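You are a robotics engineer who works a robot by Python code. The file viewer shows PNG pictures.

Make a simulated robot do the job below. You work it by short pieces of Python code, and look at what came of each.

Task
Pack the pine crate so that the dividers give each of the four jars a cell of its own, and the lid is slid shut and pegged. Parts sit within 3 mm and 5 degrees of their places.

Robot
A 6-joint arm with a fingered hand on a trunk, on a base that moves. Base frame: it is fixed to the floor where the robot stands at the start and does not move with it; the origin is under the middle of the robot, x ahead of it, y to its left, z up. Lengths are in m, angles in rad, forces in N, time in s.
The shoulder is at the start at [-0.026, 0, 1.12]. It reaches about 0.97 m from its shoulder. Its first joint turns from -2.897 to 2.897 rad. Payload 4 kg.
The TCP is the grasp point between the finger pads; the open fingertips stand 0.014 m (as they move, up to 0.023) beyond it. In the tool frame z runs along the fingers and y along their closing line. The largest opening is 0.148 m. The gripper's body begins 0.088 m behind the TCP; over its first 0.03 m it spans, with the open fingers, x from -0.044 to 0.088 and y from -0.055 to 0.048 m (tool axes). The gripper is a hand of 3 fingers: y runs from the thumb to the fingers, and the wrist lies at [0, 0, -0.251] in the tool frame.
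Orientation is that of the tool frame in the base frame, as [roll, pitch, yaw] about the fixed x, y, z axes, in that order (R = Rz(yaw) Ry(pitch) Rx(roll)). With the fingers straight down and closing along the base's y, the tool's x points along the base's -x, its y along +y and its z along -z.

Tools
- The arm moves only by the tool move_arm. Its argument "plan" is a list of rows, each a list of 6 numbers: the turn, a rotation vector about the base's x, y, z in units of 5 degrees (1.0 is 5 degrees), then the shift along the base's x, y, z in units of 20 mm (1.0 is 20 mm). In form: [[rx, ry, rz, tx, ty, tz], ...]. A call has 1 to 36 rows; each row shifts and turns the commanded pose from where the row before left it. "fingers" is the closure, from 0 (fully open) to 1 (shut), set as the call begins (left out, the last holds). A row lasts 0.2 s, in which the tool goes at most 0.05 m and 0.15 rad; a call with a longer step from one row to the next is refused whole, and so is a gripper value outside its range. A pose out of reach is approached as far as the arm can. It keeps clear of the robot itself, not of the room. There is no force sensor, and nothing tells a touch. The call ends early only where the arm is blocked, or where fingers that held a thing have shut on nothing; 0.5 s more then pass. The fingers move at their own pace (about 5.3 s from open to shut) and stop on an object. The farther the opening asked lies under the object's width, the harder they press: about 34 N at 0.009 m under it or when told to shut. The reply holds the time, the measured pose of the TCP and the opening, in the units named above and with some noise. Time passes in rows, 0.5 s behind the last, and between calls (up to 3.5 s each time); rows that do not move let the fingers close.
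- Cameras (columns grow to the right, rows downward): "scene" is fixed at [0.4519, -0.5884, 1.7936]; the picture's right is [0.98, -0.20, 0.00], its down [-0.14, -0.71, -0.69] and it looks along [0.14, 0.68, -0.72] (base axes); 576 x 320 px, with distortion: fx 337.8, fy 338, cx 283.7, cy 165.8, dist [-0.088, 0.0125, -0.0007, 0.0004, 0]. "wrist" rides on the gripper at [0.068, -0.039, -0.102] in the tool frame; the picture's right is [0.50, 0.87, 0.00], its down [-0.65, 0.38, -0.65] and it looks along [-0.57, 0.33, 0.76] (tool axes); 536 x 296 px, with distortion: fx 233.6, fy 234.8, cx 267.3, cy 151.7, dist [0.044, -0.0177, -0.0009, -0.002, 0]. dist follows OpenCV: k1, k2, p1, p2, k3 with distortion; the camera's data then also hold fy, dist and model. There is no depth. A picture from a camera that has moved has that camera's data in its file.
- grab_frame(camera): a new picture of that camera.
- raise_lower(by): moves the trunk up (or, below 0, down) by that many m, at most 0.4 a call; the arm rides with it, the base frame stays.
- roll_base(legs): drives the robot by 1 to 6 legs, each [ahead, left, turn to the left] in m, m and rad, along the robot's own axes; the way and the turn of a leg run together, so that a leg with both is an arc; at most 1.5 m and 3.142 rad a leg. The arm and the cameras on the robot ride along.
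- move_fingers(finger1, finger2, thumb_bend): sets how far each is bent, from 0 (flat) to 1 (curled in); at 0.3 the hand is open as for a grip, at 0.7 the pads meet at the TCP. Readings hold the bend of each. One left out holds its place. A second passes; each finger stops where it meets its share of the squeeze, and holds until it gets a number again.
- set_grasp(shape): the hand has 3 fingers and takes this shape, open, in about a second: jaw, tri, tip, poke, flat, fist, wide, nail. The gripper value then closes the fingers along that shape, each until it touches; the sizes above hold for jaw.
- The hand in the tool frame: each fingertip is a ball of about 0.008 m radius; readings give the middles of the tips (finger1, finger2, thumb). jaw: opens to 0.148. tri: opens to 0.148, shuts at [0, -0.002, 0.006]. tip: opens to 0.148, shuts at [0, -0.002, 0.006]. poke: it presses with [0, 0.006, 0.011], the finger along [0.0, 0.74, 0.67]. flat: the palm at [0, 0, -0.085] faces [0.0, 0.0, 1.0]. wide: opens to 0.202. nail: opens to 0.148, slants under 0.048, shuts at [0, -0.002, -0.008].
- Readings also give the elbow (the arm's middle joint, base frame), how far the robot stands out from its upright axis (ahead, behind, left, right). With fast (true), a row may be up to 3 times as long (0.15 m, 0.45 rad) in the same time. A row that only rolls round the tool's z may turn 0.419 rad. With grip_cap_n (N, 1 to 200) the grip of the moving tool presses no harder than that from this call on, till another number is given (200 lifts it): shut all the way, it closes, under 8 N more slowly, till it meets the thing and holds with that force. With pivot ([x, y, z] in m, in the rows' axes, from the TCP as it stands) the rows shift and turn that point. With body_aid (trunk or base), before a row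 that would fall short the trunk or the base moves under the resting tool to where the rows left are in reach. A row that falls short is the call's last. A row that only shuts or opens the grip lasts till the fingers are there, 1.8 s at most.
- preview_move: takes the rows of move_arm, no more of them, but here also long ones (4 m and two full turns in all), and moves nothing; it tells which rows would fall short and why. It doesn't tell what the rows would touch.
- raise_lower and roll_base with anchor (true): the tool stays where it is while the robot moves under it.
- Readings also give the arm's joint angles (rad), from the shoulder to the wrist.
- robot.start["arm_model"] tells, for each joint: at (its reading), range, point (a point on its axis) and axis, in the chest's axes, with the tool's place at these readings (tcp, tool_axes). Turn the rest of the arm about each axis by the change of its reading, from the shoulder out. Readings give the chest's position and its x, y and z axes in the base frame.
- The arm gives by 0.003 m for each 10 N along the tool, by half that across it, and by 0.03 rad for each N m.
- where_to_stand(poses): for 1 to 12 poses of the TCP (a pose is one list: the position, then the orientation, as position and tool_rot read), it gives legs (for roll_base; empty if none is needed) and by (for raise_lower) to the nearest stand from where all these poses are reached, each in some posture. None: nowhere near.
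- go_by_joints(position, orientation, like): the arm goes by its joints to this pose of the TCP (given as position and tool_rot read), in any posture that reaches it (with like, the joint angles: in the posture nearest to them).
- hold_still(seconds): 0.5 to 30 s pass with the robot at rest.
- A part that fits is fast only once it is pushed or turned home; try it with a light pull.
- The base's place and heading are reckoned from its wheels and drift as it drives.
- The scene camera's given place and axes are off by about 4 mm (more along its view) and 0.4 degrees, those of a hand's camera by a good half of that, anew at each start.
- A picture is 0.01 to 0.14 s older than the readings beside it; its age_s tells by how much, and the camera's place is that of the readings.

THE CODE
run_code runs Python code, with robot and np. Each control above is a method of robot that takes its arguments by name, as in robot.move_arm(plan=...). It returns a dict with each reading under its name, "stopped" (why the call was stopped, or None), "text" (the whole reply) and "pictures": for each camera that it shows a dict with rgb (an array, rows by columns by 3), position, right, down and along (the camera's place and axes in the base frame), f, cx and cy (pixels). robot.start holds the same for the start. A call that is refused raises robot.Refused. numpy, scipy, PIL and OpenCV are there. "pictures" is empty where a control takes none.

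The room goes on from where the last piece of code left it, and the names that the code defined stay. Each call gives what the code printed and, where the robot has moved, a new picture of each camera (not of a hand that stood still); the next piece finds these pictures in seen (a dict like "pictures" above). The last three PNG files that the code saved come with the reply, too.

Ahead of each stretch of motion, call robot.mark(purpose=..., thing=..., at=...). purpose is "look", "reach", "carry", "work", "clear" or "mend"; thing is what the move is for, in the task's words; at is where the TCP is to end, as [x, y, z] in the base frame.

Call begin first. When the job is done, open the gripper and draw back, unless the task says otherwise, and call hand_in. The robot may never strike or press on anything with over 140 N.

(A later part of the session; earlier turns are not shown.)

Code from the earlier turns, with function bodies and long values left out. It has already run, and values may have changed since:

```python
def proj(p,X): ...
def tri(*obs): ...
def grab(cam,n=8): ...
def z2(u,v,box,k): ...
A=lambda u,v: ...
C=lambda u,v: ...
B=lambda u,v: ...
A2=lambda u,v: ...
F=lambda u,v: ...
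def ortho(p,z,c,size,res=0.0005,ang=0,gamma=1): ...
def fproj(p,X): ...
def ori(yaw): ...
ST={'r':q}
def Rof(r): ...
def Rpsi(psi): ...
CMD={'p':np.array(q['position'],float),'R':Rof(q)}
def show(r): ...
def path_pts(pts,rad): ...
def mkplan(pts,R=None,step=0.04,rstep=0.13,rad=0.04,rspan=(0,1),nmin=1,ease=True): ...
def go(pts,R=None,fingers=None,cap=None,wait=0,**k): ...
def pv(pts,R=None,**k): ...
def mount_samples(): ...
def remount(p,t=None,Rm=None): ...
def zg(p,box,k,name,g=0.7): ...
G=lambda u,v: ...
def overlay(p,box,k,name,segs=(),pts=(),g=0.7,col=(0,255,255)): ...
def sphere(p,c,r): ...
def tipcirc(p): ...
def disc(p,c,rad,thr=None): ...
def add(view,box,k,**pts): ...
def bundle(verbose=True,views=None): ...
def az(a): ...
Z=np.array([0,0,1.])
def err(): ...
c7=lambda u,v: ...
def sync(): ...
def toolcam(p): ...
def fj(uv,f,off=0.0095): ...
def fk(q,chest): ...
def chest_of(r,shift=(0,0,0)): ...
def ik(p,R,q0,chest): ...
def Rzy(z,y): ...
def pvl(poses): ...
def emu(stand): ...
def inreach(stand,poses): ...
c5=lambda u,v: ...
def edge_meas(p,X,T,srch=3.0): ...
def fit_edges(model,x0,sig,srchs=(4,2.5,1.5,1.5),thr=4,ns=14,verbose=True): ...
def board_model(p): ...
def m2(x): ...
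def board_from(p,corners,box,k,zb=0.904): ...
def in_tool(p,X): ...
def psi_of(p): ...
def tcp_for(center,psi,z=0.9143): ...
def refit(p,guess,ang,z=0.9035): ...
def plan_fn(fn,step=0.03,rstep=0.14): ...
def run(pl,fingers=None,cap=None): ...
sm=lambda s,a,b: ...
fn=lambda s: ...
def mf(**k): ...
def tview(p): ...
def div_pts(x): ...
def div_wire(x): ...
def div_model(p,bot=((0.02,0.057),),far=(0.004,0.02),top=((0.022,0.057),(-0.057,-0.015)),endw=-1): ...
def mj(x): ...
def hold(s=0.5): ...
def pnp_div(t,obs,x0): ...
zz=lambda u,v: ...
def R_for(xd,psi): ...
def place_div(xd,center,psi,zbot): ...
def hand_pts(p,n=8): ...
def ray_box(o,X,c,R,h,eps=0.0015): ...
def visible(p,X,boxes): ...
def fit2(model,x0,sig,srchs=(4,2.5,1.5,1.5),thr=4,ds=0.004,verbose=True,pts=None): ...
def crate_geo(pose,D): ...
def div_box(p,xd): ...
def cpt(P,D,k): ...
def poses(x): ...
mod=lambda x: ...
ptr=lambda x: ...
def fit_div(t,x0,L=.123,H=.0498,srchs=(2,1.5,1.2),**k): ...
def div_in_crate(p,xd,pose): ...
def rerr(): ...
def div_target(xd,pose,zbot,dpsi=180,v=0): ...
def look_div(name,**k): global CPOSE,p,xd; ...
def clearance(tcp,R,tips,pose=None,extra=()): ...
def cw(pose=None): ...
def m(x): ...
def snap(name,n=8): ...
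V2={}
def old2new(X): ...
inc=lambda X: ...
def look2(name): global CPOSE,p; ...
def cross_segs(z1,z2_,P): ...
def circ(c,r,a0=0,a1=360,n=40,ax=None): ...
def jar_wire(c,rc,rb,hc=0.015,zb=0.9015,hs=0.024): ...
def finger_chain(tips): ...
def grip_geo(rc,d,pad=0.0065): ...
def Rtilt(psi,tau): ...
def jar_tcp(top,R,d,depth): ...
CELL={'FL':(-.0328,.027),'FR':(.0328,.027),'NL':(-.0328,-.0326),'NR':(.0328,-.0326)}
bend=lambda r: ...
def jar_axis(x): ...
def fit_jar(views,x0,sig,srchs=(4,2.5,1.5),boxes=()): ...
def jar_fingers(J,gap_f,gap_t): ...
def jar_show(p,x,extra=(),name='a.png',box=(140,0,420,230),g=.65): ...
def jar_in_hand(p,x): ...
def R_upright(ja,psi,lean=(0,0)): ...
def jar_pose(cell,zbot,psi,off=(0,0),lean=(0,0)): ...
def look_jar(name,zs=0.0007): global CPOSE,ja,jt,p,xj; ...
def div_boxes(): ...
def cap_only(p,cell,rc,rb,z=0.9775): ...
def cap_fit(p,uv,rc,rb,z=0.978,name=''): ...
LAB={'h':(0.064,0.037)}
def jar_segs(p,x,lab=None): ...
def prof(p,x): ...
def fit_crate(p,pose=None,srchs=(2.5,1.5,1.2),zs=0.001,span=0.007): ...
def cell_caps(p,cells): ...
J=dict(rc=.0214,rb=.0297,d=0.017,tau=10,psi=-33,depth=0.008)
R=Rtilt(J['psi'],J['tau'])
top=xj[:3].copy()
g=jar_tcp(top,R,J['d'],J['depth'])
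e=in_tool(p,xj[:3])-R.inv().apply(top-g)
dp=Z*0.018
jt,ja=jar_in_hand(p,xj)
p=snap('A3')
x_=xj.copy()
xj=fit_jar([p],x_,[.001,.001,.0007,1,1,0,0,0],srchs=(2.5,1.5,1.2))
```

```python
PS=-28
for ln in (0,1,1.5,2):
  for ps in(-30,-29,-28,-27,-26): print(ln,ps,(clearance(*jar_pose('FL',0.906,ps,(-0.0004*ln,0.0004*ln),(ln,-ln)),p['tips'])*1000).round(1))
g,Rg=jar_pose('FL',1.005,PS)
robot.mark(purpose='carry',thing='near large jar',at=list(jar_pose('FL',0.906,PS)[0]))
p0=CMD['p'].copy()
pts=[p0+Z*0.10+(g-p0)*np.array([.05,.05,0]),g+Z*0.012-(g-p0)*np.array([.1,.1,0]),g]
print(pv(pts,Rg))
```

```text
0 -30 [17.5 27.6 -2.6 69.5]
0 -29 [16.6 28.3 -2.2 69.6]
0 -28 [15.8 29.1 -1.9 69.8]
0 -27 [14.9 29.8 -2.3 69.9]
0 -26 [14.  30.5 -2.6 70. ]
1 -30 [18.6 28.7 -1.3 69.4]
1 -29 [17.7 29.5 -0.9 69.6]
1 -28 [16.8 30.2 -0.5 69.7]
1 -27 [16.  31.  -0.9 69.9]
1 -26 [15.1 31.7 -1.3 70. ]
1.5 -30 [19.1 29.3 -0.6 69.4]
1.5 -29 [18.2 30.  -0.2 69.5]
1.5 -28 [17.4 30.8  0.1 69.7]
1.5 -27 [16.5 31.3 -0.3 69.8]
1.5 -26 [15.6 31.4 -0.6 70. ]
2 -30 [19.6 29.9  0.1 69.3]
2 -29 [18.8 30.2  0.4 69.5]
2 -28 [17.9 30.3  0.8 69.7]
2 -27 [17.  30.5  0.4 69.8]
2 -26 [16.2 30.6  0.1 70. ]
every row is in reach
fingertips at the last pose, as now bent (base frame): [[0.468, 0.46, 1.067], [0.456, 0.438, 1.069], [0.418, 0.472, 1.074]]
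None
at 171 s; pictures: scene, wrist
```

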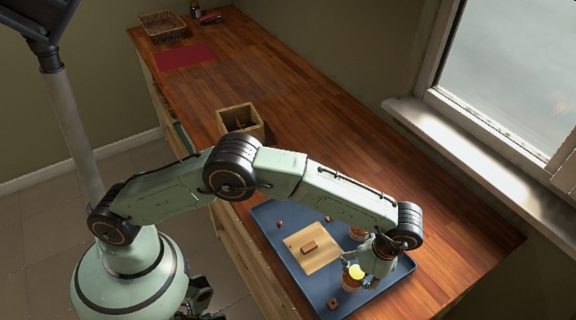

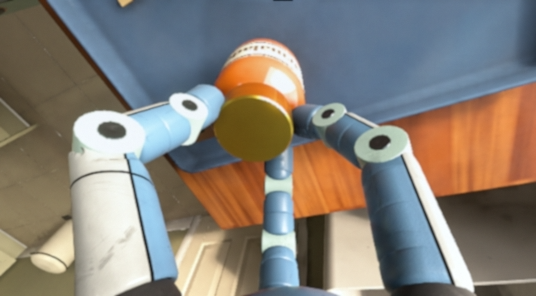

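```python
go(pts,Rg,step=0.04)
look_jar('A4')
```

```text
t 176.2 stop None pos [0.4544, 0.4538, 1.0766] err mm [ 2.8 -0.5 -0.8] psi -28.14 rot err deg [-0.44 -0.04 -0.03] 
  w 0.0364 bend [0.65, 0.65, 0.51] tips [[0.0131, 0.0099, 0.008], [-0.0119, 0.01, 0.0081], [0.0, -0.0401, 0.0054]] q [-0.688, 0.548, 0.0, 1.218, -0.024, 1.323, 1.534]
n/mad [(89, 0.19)] sd [0.0001 0.0001 0.0002 0.0694]
crate [ 0.4756  0.4402  0.0021 12.6684]
n/mad [(93, 0.22)] sd [0.0001 0.0001 0.0002 0.1891 0.2496]
jar [0.4393 0.4597 1.0799 0.0359 1.343  0.0214 0.0166 0.0297]
in hand [-0.001  -0.0135 -0.0015] [-0.036  -0.0477 -0.9982] top [ -31.1   27.  1077.8] foot [ -32.8   27.4 1004.8] clr [ 69.7  74.1  68.9 166.2]
at 176 s; pictures: scene, wrist, a.png
```

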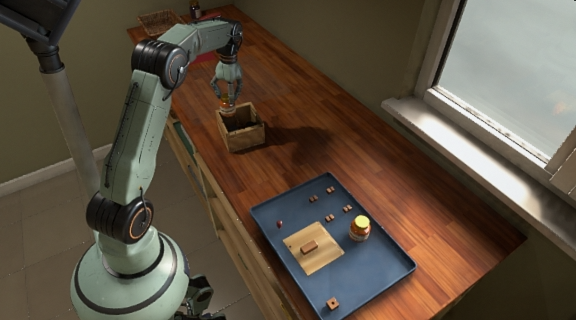

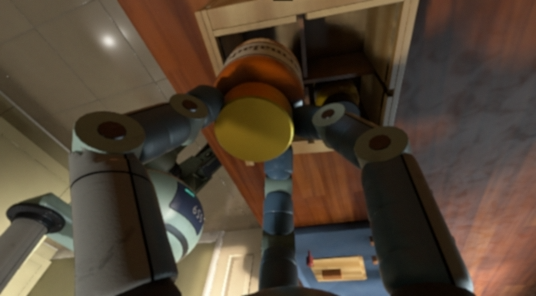

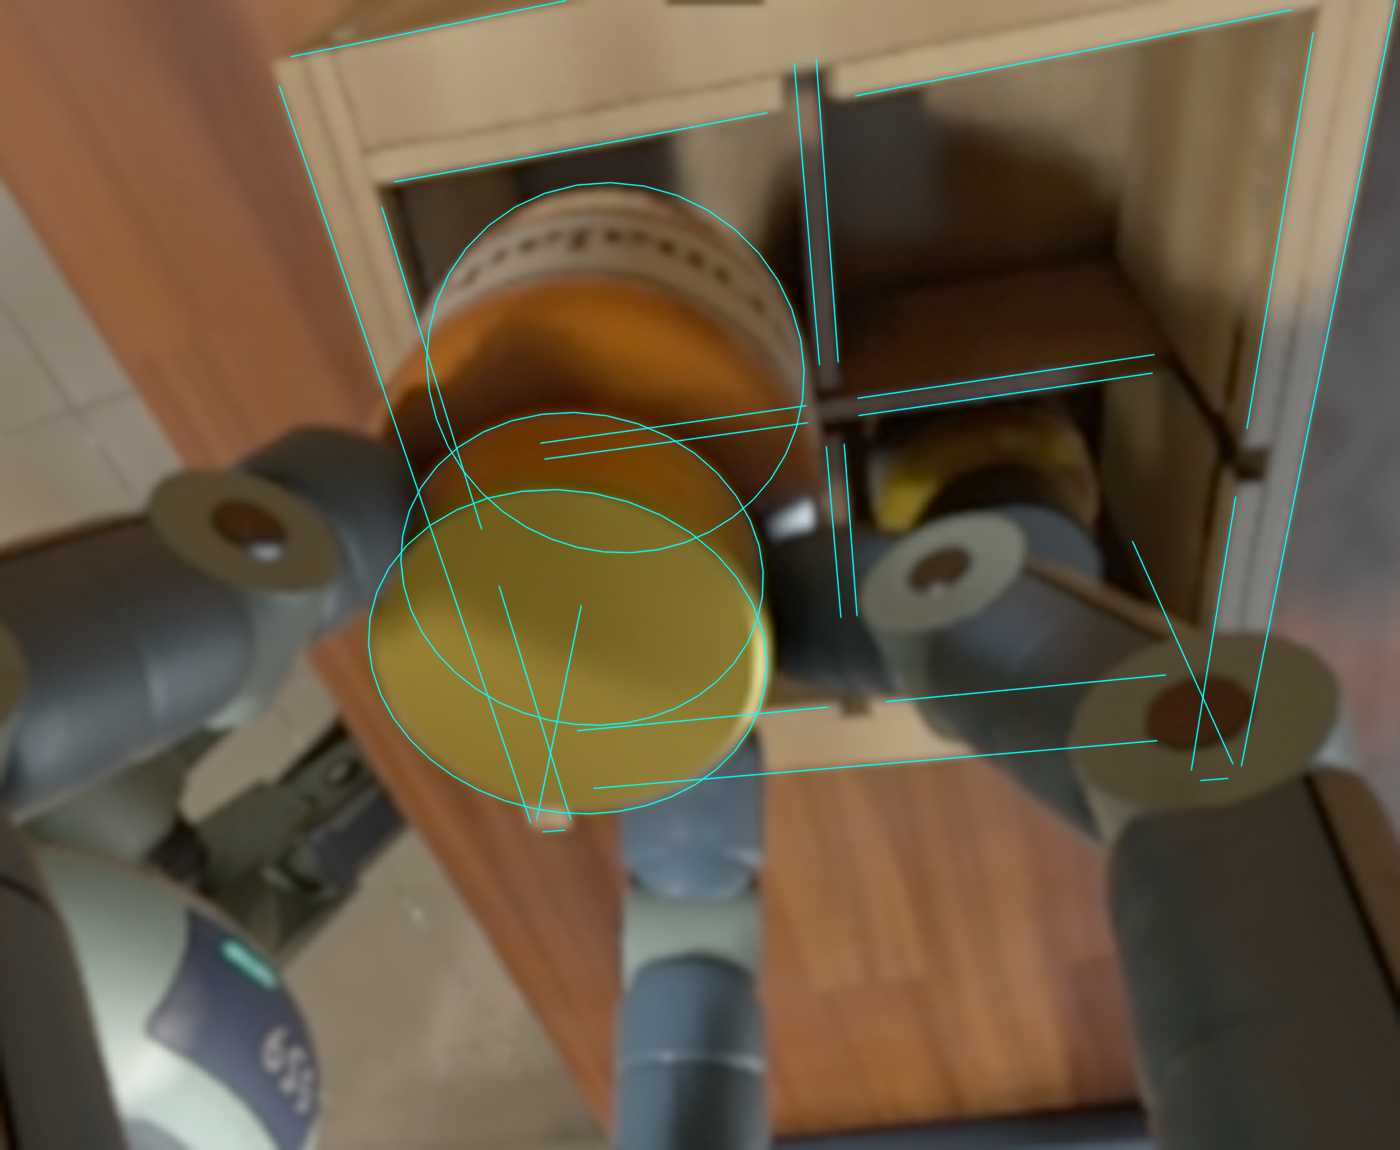

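```python
jtA=np.array([-0.0016,-0.0137,-0.0007]);jaA=np.array([-0.044,-0.063,-0.997]);jaA/=np.linalg.norm(jaA)
jt,ja=jtA,jaA
g1,Rg=jar_pose('FL',0.998,PS,(0.0012,-0.0012))
g2,_=jar_pose('FL',0.959,PS,(0.0005,-0.0005))
go([g1,g2],Rg,step=0.012,rad=0.002,rspan=(0,.3))
look_jar('A5')
```

```text
t 177.6 stop None pos [0.453, 0.4539, 1.0321] err mm [ 2.  -0.  -0.4] psi -28.11 rot err deg [-0.35 -0.17 -0.01] 
  w 0.0364 bend [0.65, 0.65, 0.51] tips [[0.0131, 0.0099, 0.008], [-0.0119, 0.01, 0.0081], [0.0, -0.0401, 0.0054]] q [-0.684, 0.576, 0.0, 1.302, -0.033, 1.208, 1.538]
n/mad [(123, 0.2)] sd [0.0001 0.     0.0001 0.0485]
crate [ 0.4759  0.4402  0.0021 12.6611]
n/mad [(75, 0.24)] sd [0.0001 0.0001 0.0002 0.2207 0.2005]
jar [ 0.4388  0.4595  1.035  -0.5732  1.1182  0.0214  0.0166  0.0297]
in hand [-0.001  -0.0135 -0.0016] [-0.026  -0.0505 -0.9984] top [ -32.    26.9 1032.9] foot [-33.5  26.5 959.9] clr [ 34.9  40.6  25.  121.7]
at 178 s; pictures: scene, wrist, a.png
```

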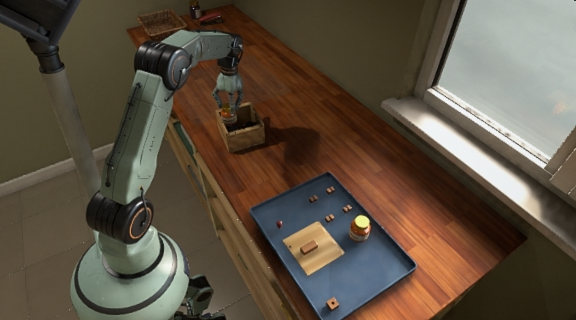

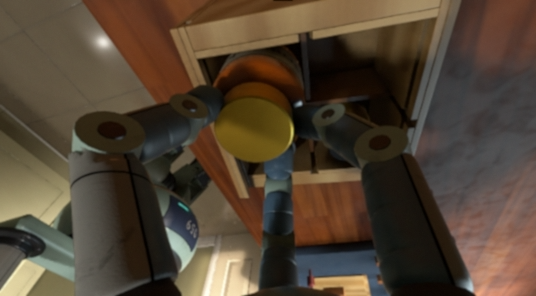

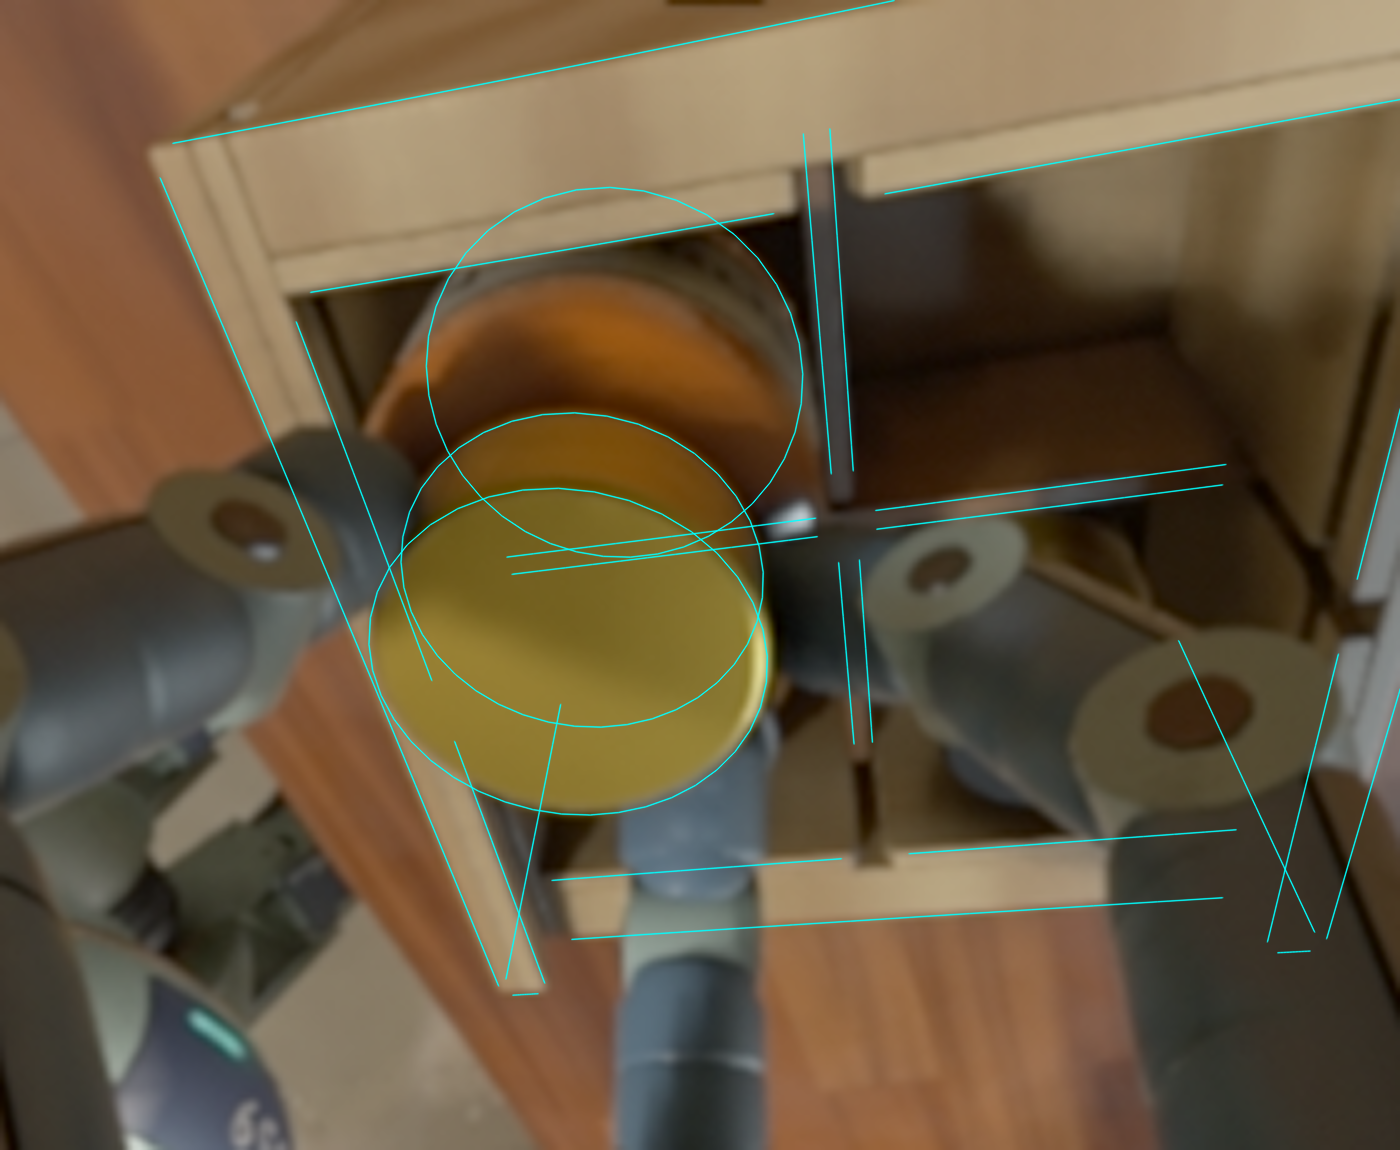

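```python
jt,ja=jtA,jaA
g1,R1=jar_pose('FL',0.955,PS,(-0.0001,0.0003))
g2,R2=jar_pose('FL',0.945,PS,(-0.0001,0.0003))
g3,R3=jar_pose('FL',0.914,PS,(-0.0002,0.0003),(0.8,-1.0))
print(g1,g2,g3,CMD['p'])
go([g1,g2,g3],R3,step=0.007,rad=0.002,rspan=(.4,1))
look_jar('A6')
```

```text
[0.4505 0.4546 1.0284] [0.4505 0.4546 1.0184] [0.4517 0.4536 0.9871] [0.451  0.4539 1.0325]
t 179.9 stop None pos [0.4529, 0.4536, 0.9867] err mm [ 1.2 -0.  -0.4] psi -28.10 rot err deg [-0.1   0.08 -0.02] 
  w 0.0364 bend [0.65, 0.65, 0.51] tips [[0.0131, 0.0099, 0.008], [-0.0119, 0.01, 0.0081], [0.0, -0.0401, 0.0054]] q [-0.665, 0.62, 0.0, 1.36, -0.002, 1.101, 1.506]
n/mad [(160, 0.19)] sd [0.     0.     0.     0.0386]
crate [ 0.4764  0.4395  0.0014 12.5666]
n/mad [(60, 0.2)] sd [0.0001 0.0002 0.0003 0.3452 0.242 ]
jar [0.4394 0.4594 0.9904 0.782  0.7117 0.0214 0.0166 0.0297]
in hand [-0.0008 -0.0138 -0.0021] [-0.0461 -0.0676 -0.9966] top [-31.8  27.4 989. ] foot [-32.5  28.6 916. ] clr [18.3 29.5  0.5 78.3]
at 180 s; pictures: scene, wrist, a.png
```

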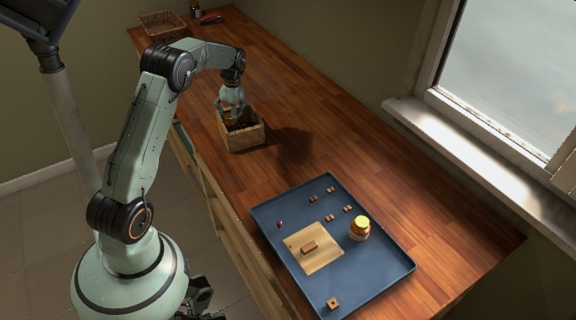

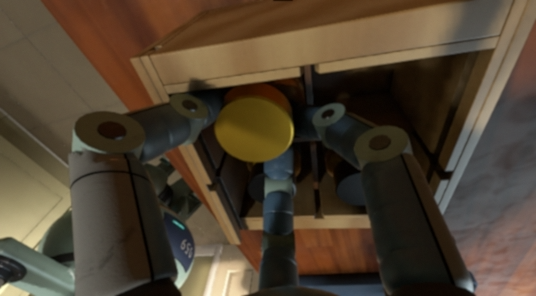

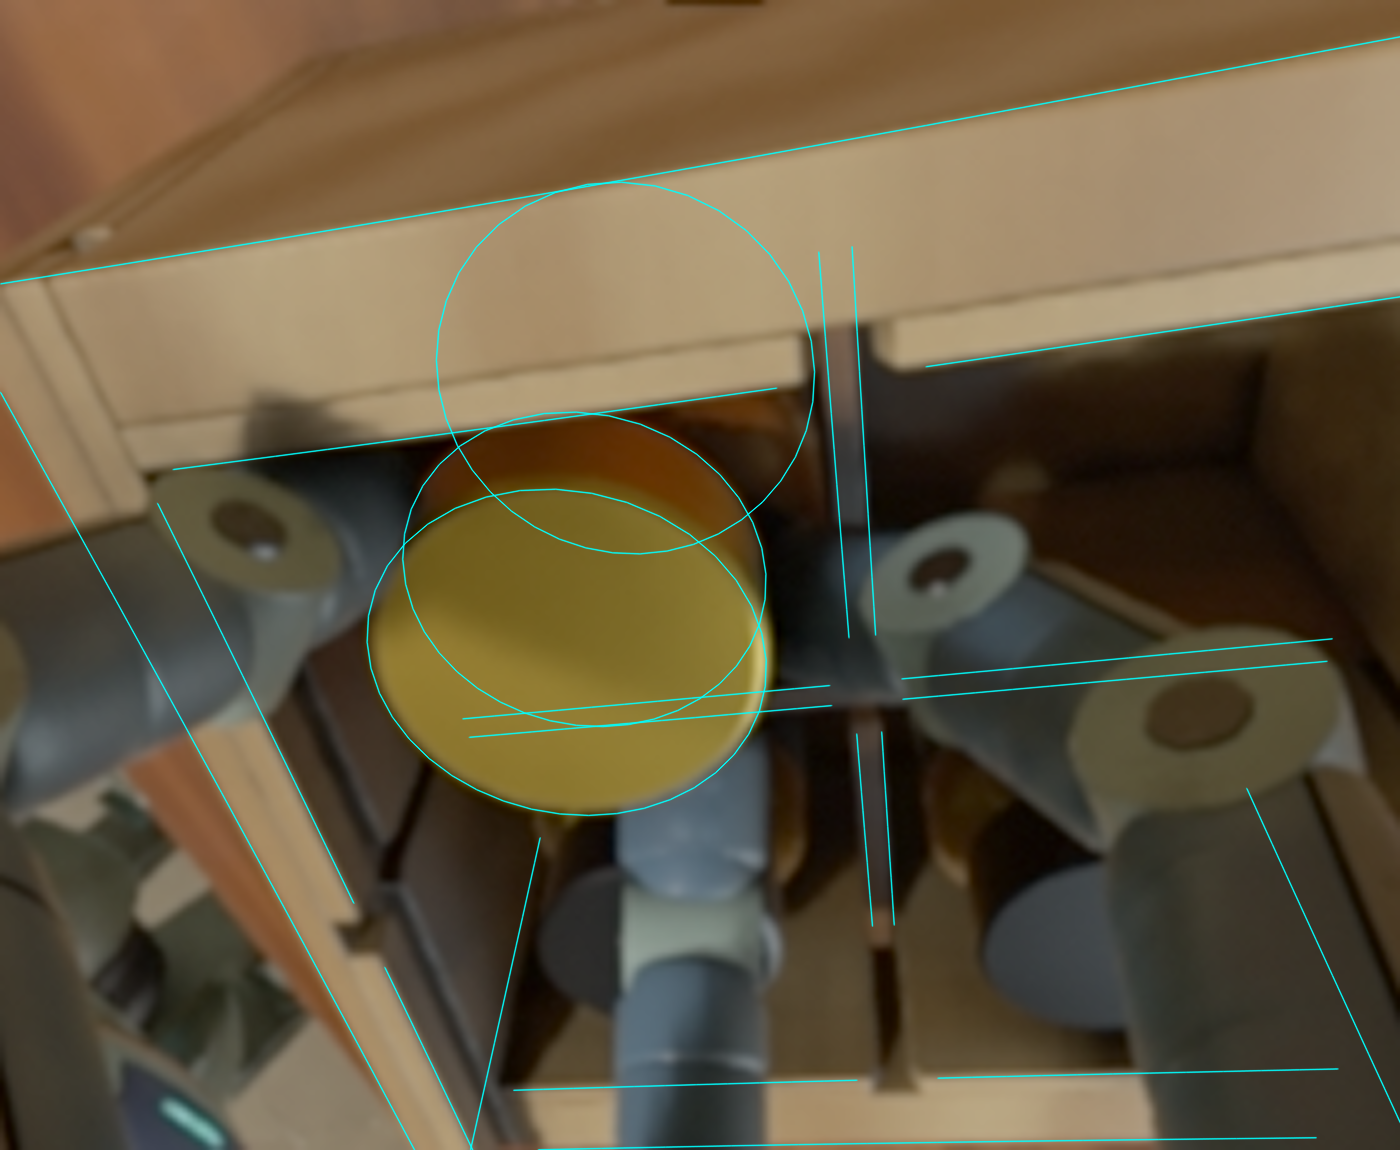

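```python
jt,ja=jtA+[0.0003,0,-0.0005],jaA
g3,R3=jar_pose('FL',0.9065,PS,(-0.0004,0.0004),(1.4,-1.4))
print(g3-CMD['p'],clearance(g3,R3,p['tips']))
go([g3],R3,step=0.004)
look_jar('A7')
```

```text
[ 0.001  -0.0012 -0.0088] [ 0.0181  0.0298 -0.0004  0.0694]
t 181.2 stop None pos [0.454, 0.4523, 0.9774] err mm [ 1.3 -0.1 -0.9] psi -28.03 rot err deg [-0.42 -0.1   0.07] 
  w 0.0364 bend [0.65, 0.65, 0.51] tips [[0.0131, 0.0099, 0.008], [-0.0106, 0.0099, 0.008], [0.0, -0.0401, 0.0054]] q [-0.66, 0.634, 0.0, 1.361, 0.005, 1.091, 1.496]
n/mad [(151, 0.2)] sd [0.     0.     0.0001 0.0395]
crate [ 0.476   0.4386  0.0015 12.6015]
n/mad [(49, 0.19)] sd [0.0001 0.0002 0.0003 0.3953 0.382 ]
jar [0.4405 0.458  0.9813 0.9372 2.9297 0.0214 0.0166 0.0297]
in hand [-0.0008 -0.0136 -0.0017] [-0.0318 -0.0447 -0.9985] top [-30.4  26.7 979.8] foot [-33.8  28.7 906.9] clr [17.3 30.9 -0.7 69.5]
at 181 s; pictures: scene, wrist, a.png
```

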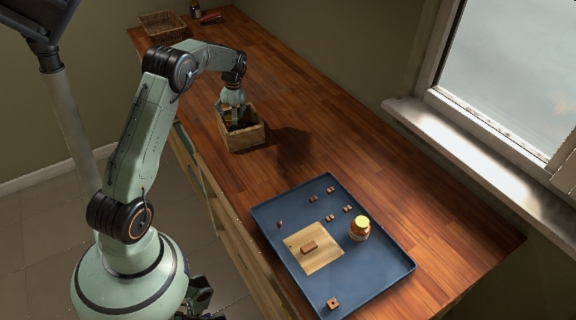

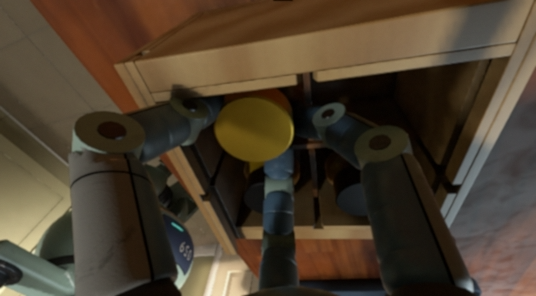

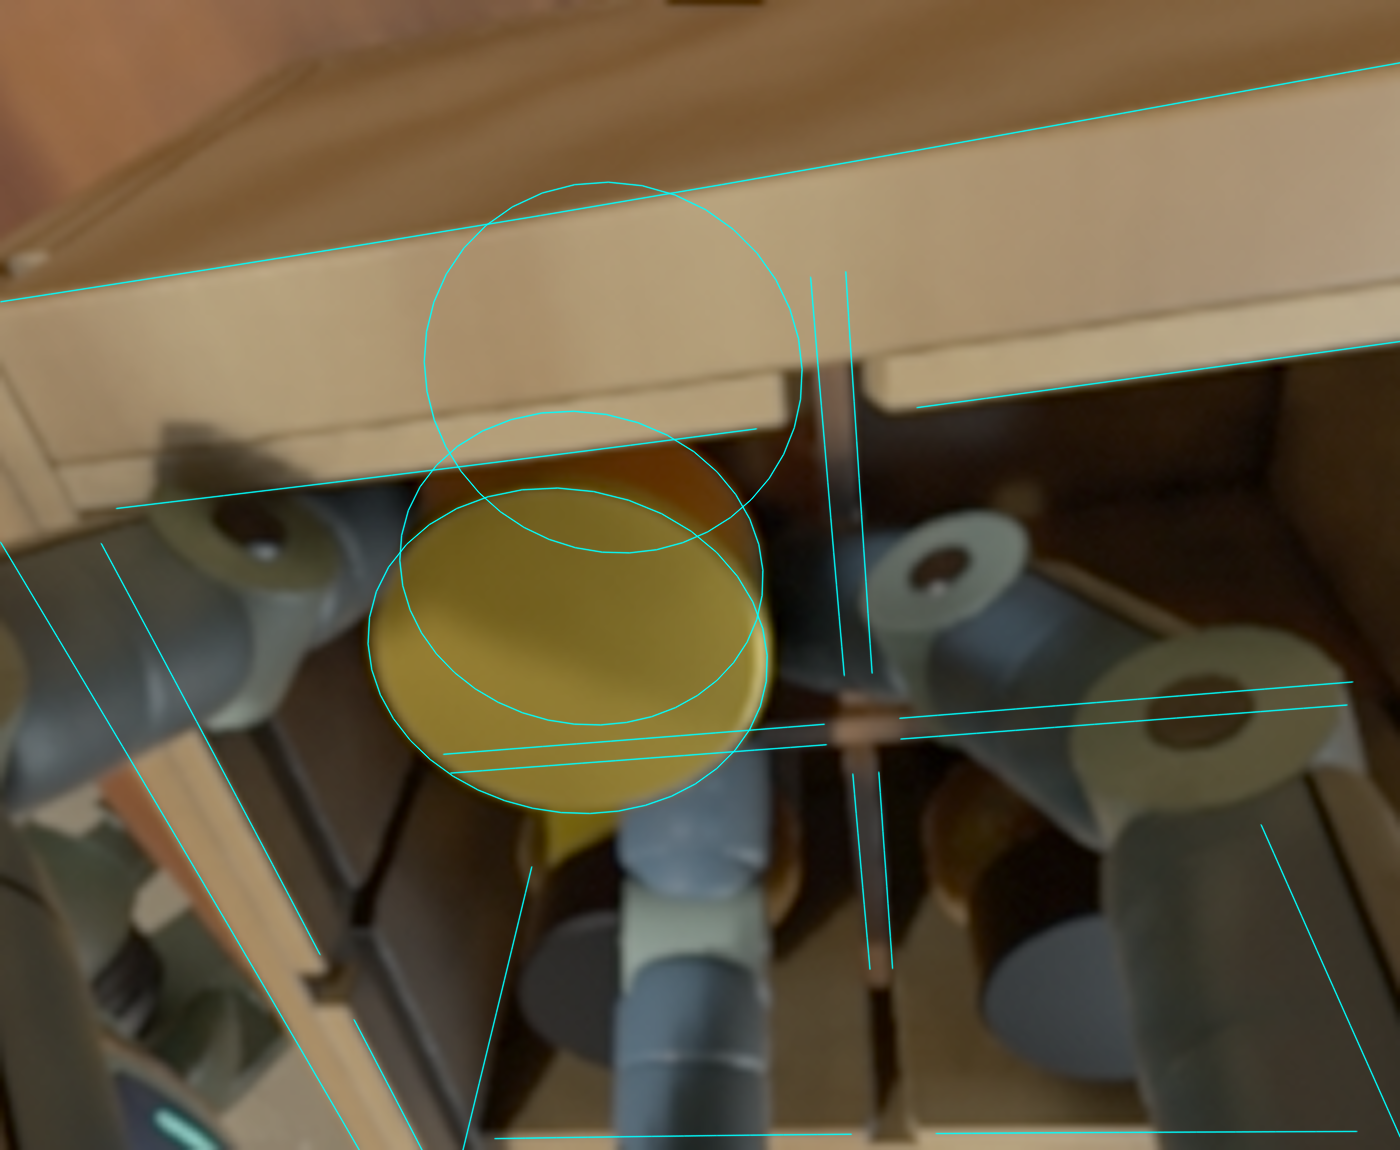

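```python
p0=CMD['p'].copy()
robot.mark(purpose='clear',thing='near large jar',at=list(p0+Z*0.07))
f=jar_fingers(J,0.006,0);print(f)
mf(finger1=f['finger1'],finger2=f['finger2'])
go([p0+az(PS+180)*0.0015+Z*0.006,p0+az(PS+180)*0.003+Z*0.015,p0+az(PS+180)*0.003+Z*0.07],step=0.015,rad=0.002)
p=snap('A8');CPOSE=fit_crate(p);cell_caps(p,['FL','NL','NR'])
```

```text
{'finger1': 0.6241286053186024, 'finger2': 0.6241286053186024, 'thumb_bend': 0.5005405405405405}
t 182.4 stop None pos [0.4556, 0.4513, 0.9789] err mm [ 2.9 -1.1  0.6] psi -27.91 rot err deg [-0.42 -0.1   0.19] 
  w 0.0427 bend [0.62, 0.62, 0.48] tips [[0.0171, 0.0117, 0.0077], [-0.0164, 0.0124, 0.0095], [-0.0012, -0.0435, 0.003]] q [-0.658, 0.632, 0.0, 1.358, 0.005, 1.096, 1.492]
t 184.4 stop None pos [0.4515, 0.4518, 1.0493] err mm [ 1.5 -2.   1. ] psi -28.18 rot err deg [-0.17 -0.1  -0.11] 
  w 0.0387 bend [0.62, 0.62, 0.54] tips [[0.0202, 0.0112, 0.0061], [-0.0203, 0.0123, 0.0064], [-0.0003, -0.038, 0.0067]] q [-0.672, 0.557, 0.0, 1.285, 0.007, 1.243, 1.51]
n/mad [(145, 0.2)] sd [0.     0.0001 0.0001 0.0492]
crate [ 0.4757  0.4409  0.0005 12.6781]
n/mad [(54, 0.22)] sd [0.0001 0.0003 0.0006]
FL [-31.2  25.  975. ]
n/mad [(22, 0.07)] sd [0.0002 0.0011 0.0017]
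NL [-34.3 -34.2 980.2]
n/mad [(0, None)] sd [0.002 0.002 0.001]
NR [ 32.9 -33.  977.5]
at 184 s; pictures: scene, wrist, a.png
```

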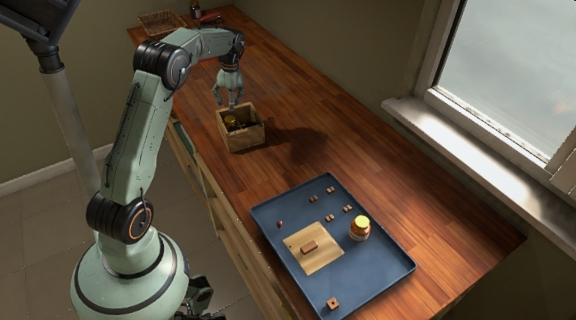

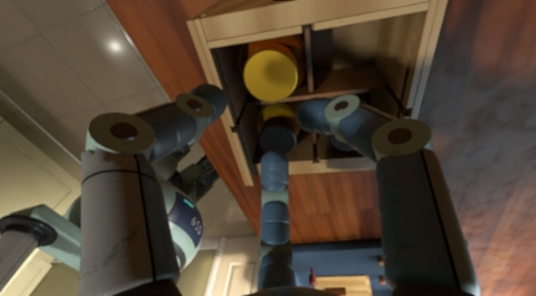

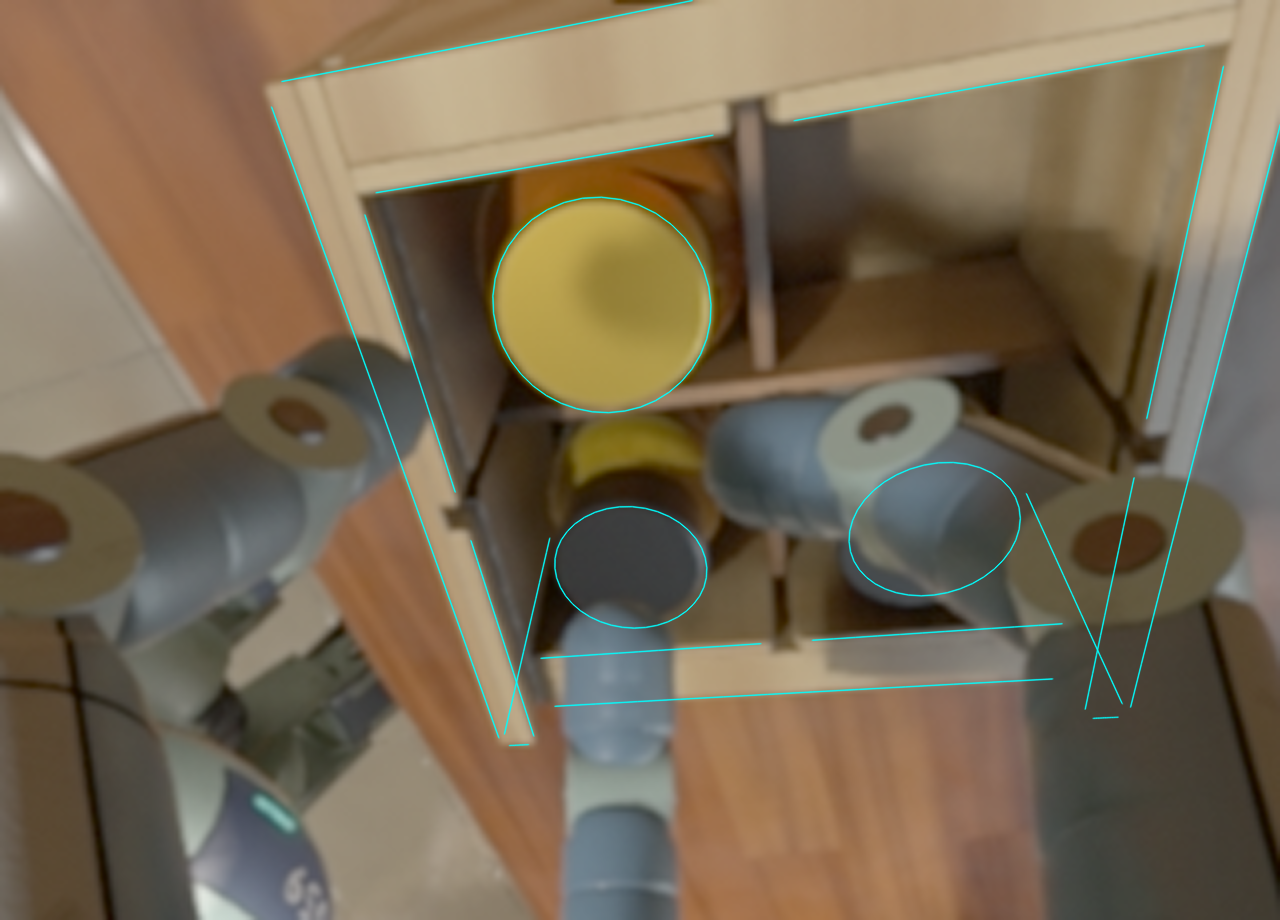

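```python
print([ (j['range']) for j in robot.start['arm_model']['joints']] if isinstance(robot.start['arm_model'],dict) and 'joints' in robot.start['arm_model'] else robot.start['arm_model'])
C0=CPOSE.copy()
for n,c in (('A6',[0.4764,0.4395,0.0014,12.5666]),('A7',[0.476,0.4386,0.0015,12.6015])):
    CPOSE=np.array(c);cell_caps(V2[n],['NR'])
CPOSE=C0
print(list(V2))
```

```text
{'at': [0.70127, 0.01309, 0.0, 1.49592, 0.08901, 1.52681, -2.27155], 'range': [[-2.86234, 2.86234], [-1.46608, 2.05949], [0.0, 0.0], [0.03491, 2.56563], [-2.86234, 2.86234], [-2.00713, 2.00713], [-3.00197, 3.00197]], 'point': [[0.03, 0.0, -0.1675], [0.03, 0.0, 0.0], [0.0311, -0.001, 0.1123], [0.0628, -0.0277, 0.3739], [0.1453, -0.0974, 0.4186], [0.3245, -0.2488, 0.4332], [0.3342, -0.2488, 0.3638]], 'axis': [[0.0, 0.0, -1.0], [0.6453, 0.764, 0.0], [0.0, 0.0, 0.0], [0.6453, 0.764, 0.0], [0.7625, -0.644, 0.0618], [0.6385, 0.7645, 0.0887], [0.1377, -0.0001, -0.9905]], 'slides': [False, False, False, False, False, False, False], 'tcp': [0.3591, -0.2488, 0.1849], 'tool_axes': [[-0.9905, -0.0002, -0.1377], [-0.0002, 1.0, -0.0001], [0.1377, -0.0001, -0.9905]]}
n/mad [(0, None)] sd [0.002 0.002 0.001]
NR [ 33.2 -34.2 976.6]
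n/mad [(21, 0.1)] sd [0.0003 0.0011 0.0009]
NR [ 30.8 -36.3 976.6]
['l0', 'l1', 'l2', 'l3', 'l4', 'l5', 'l6', 'l7', 'j0', 'j1', 'j2', 'j3', 'j4', 'j5', 'j6', 'j7', 'j8', 'j9', 'k0', 'k1', 'k2', 'k3', 'k4', 'k5', 'k6', 'n0', 'n1', 'n2', 'A3', 'A4', 'A5', 'A6', 'A7', 'A8']
at 184 s; pictures: a.png
```

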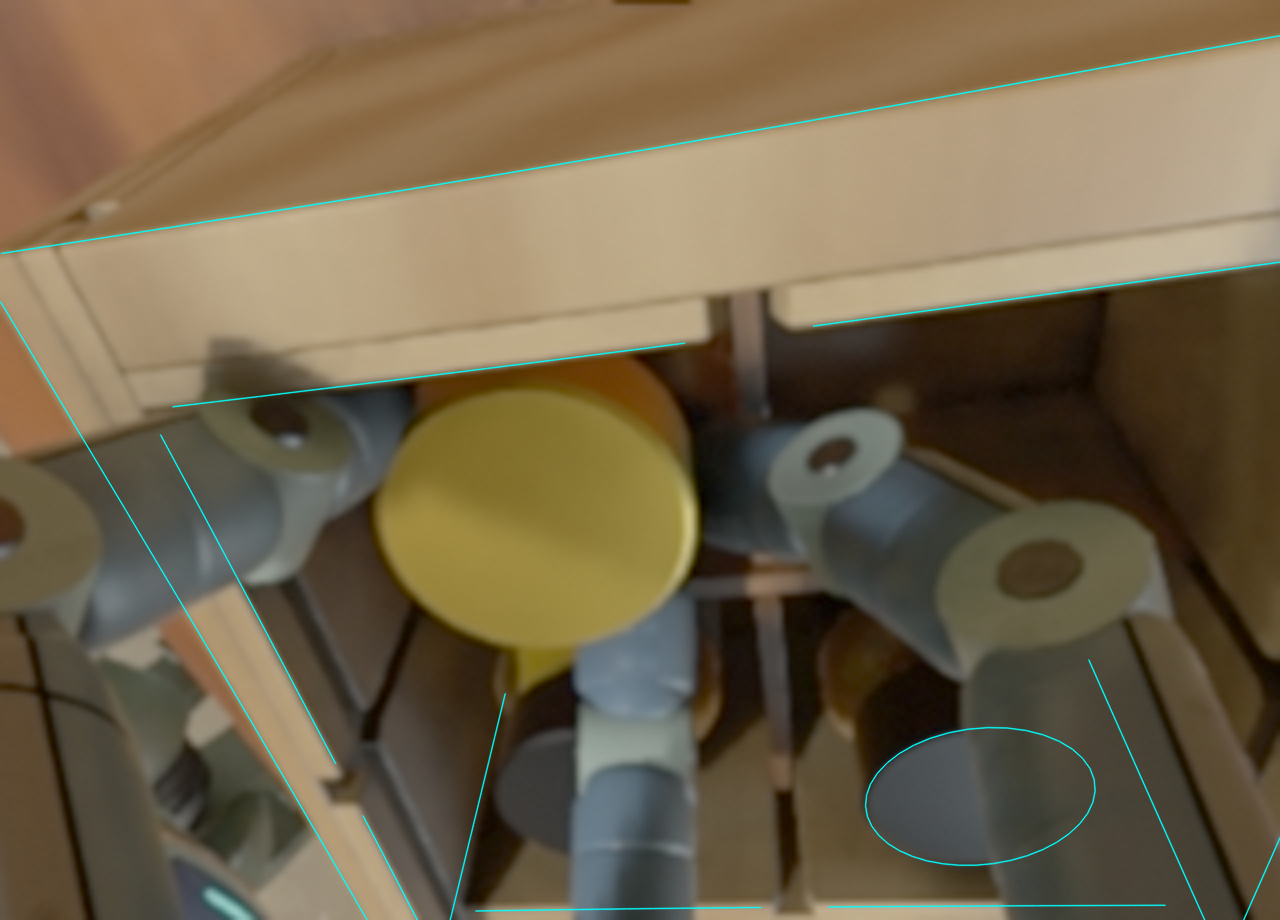

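```python
r=ST['r'];ch=chest_of(r);q0=np.array(r['joints'] if 'joints' in r else [v for k,v in r.items() if 'joint' in k][0])
tipsA=V2['A5']['tips']
jt,ja=jtA,jaA
for ps in(-120,-118,-116,-114,-112,-110):
    o=[]
    for zb,ln in((1.005,0),(0.906,1.4)):
        g,Rg=jar_pose('FR',zb,ps,(0.0003*ln,0.0003*ln),(-ln,-ln));q,e=ik(g,Rg,np.r_[q0[:6],2.9],ch);o.append(np.degrees(q[6]).round(1))
    print(ps,o,(clearance(g,Rg,tipsA)*1000).round(1))
print('with x tilt / more tau')
for jx,jy in((-0.044,-0.063),(-0.044,-0.12),(-0.09,-0.12),(-0.09,-0.17),(-0.14,-0.17),(0,-0.12)):
  ja=np.array([jx,jy,-np.sqrt(1-jx*jx-jy*jy)])
  for ps in(-118,-116,-114,-112,-110):
    o=[]
    for zb,ln in((1.005,0),(0.906,1.0)):
        g,Rg=jar_pose('FR',zb,ps,(0.0003*ln,0.0003*ln),(-ln,-ln));q,e=ik(g,Rg,np.r_[q0[:6],2.9],ch);o.append(np.degrees(q[6]).round(1))
    print(jx,jy,ps,o,(clearance(g,Rg,tipsA)*1000).round(1))
jt,ja=jtA,jaA
for n in('n0','n1','n2'):print(n,V2[n]['tcp'],V2[n]['tips'].tolist())
```

```text
-120 [np.float64(177.3), np.float64(176.9)] [19.9 28.3 -0.7 70.8]
-118 [np.float64(175.2), np.float64(174.7)] [18.1 29.8 -0.3 71.2]
-116 [np.float64(173.0), np.float64(172.5)] [16.4 31.3 -1.  71.6]
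-114 [np.float64(170.9), np.float64(170.4)] [14.7 32.8 -1.7 72. ]
-112 [np.float64(168.8), np.float64(168.2)] [13.  34.2 -2.4 72.4]
-110 [np.float64(166.6), np.float64(166.0)] [11.3 35.6 -3.1 72.7]
with x tilt / more tau
-0.044 -0.063 -118 [np.float64(175.2), np.float64(174.8)] [17.7 29.3 -0.8 71.3]
-0.044 -0.063 -116 [np.float64(173.0), np.float64(172.6)] [16.  30.8 -1.6 71.7]
-0.044 -0.063 -114 [np.float64(170.9), np.float64(170.4)] [14.2 32.3 -2.3 72.1]
-0.044 -0.063 -112 [np.float64(168.8), np.float64(168.2)] [12.5 33.7 -3.  72.4]
-0.044 -0.063 -110 [np.float64(166.6), np.float64(166.0)] [10.9 35.2 -3.7 72.8]
-0.044 -0.12 -118 [np.float64(174.9), np.float64(174.3)] [18.2 30.   0.3 71. ]
-0.044 -0.12 -116 [np.float64(172.6), np.float64(172.0)] [16.4 31.5 -0.4 71.4]
-0.044 -0.12 -114 [np.float64(170.4), np.float64(169.6)] [14.6 32.8 -1.1 71.8]
-0.044 -0.12 -112 [np.float64(168.1), np.float64(167.3)] [12.8 34.1 -1.8 72.1]
-0.044 -0.12 -110 [np.float64(165.9), np.float64(164.9)] [11.1 35.4 -2.5 72.5]
-0.09 -0.12 -118 [np.float64(172.5), np.float64(170.8)] [16.9 30.5 -0.  68.6]
-0.09 -0.12 -116 [np.float64(170.3), np.float64(168.5)] [15.1 31.8 -0.  69.1]
-0.09 -0.12 -114 [np.float64(168.1), np.float64(166.2)] [13.2 33.1 -0.7 69.5]
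-0.09 -0.12 -112 [np.float64(165.9), np.float64(163.9)] [11.4 34.4 -1.4 70. ]
-0.09 -0.12 -110 [np.float64(163.7), np.float64(161.7)] [ 9.6 35.7 -2.1 70.4]
-0.09 -0.17 -118 [np.float64(171.9), np.float64(169.9)] [17.4 30.6  0.8 68. ]
-0.09 -0.17 -116 [np.float64(169.6), np.float64(167.4)] [15.4 31.9  0.9 68.5]
-0.09 -0.17 -114 [np.float64(167.2), np.float64(164.9)] [13.5 33.3  0.2 68.9]
-0.09 -0.17 -112 [np.float64(164.9), np.float64(162.5)] [11.6 34.5 -0.4 69.4]
-0.09 -0.17 -110 [np.float64(162.6), np.float64(160.1)] [ 9.8 35.3 -1.1 69.9]
-0.14 -0.17 -118 [np.float64(169.1), np.float64(165.7)] [15.9 31.   0.2 65.2]
-0.14 -0.17 -116 [np.float64(166.8), np.float64(163.3)] [13.9 32.3  0.9 65.8]
-0.14 -0.17 -114 [np.float64(164.6), np.float64(161.0)] [11.9 33.5  0.6 66.4]
-0.14 -0.17 -112 [np.float64(162.3), np.float64(158.7)] [10.  34.3 -0.1 66.9]
-0.14 -0.17 -110 [np.float64(160.1), np.float64(156.4)] [ 8.  35.  -0.7 67.5]
0 -0.12 -118 [np.float64(177.2), np.float64(177.7)] [19.2 29.2 -0.1 73.3]
0 -0.12 -116 [np.float64(174.9), np.float64(175.4)] [17.5 30.8 -0.8 73.6]
0 -0.12 -114 [np.float64(172.7), np.float64(173.0)] [15.8 32.4 -1.5 73.9]
0 -0.12 -112 [np.float64(170.4), np.float64(170.6)] [14.  33.4 -2.2 74.2]
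0 -0.12 -110 [np.float64(168.1), np.float64(168.2)] [12.3 33.9 -2.8 74.5]
n0 [ 0.7274 -0.245   1.005 ] [[0.0185, 0.0114, 0.006], [-0.0198, 0.0111, 0.0054], [0.0004, -0.0342, 0.0063]]
n1 [ 0.7252 -0.2439  0.9695] [[0.0182, 0.0099, 0.0061], [-0.018, 0.0101, 0.0064], [0.0007, -0.0522, 0.0063]]
n2 [ 0.724  -0.2457  0.9875] [[0.0131, 0.0099, 0.008], [-0.0119, 0.01, 0.0081], [0.0, -0.0401, 0.0054]]
at 184 s; pictures: none, as the robot has not moved
```

```python
J=dict(rc=.0214,rb=.0297,d=.017,tau=10,psi=-116,depth=.008)
ja0=np.array([-0.075,-0.174,0]);ja0[2]=-np.sqrt(1-ja0@ja0)
RB=R_upright(ja0,-116)
topB=np.array([0.785,-0.082,0.975])
g=jar_tcp(topB,RB,J['d'],J['depth']);print(g)
robot.mark(purpose='reach',thing='far large jar',at=list(g))
p0=CMD['p'].copy()
pts=[p0+(g-p0)*np.array([.3,.3,0])+Z*0.01,g+(p0-g)*np.array([.08,.08,0])+Z*0.07,g+Z*0.035]
go(pts,RB,step=0.04)
p=snap('B0')
xj=fit_jar([p],np.r_[topB,0,0,.0214,.0166,.0297],[.004,.004,.002,0,0,0,0,0],srchs=(6,4,2.5,1.5));jar_show(p,xj)
```

```text
[ 0.7775 -0.0981  0.9699]
t 188.6 stop None pos [0.7777, -0.0971, 1.003] err mm [ 0.2  1.  -1.9] psi -116.42 rot err deg [-0.02  0.45  0.03] 
  w 0.0388 bend [0.62, 0.62, 0.54] tips [[0.0202, 0.0112, 0.0061], [-0.0203, 0.0123, 0.0064], [-0.0003, -0.038, 0.0067]] q [0.524, 0.691, 0.0, 1.162, 0.274, 1.211, 1.756]
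n/mad [(95, 0.34)] sd [0.0001 0.0001 0.0003]
jar [ 0.7845 -0.0834  0.9762  0.      0.      0.0214  0.0166  0.0297]
at 189 s; pictures: scene, wrist, a.png
```

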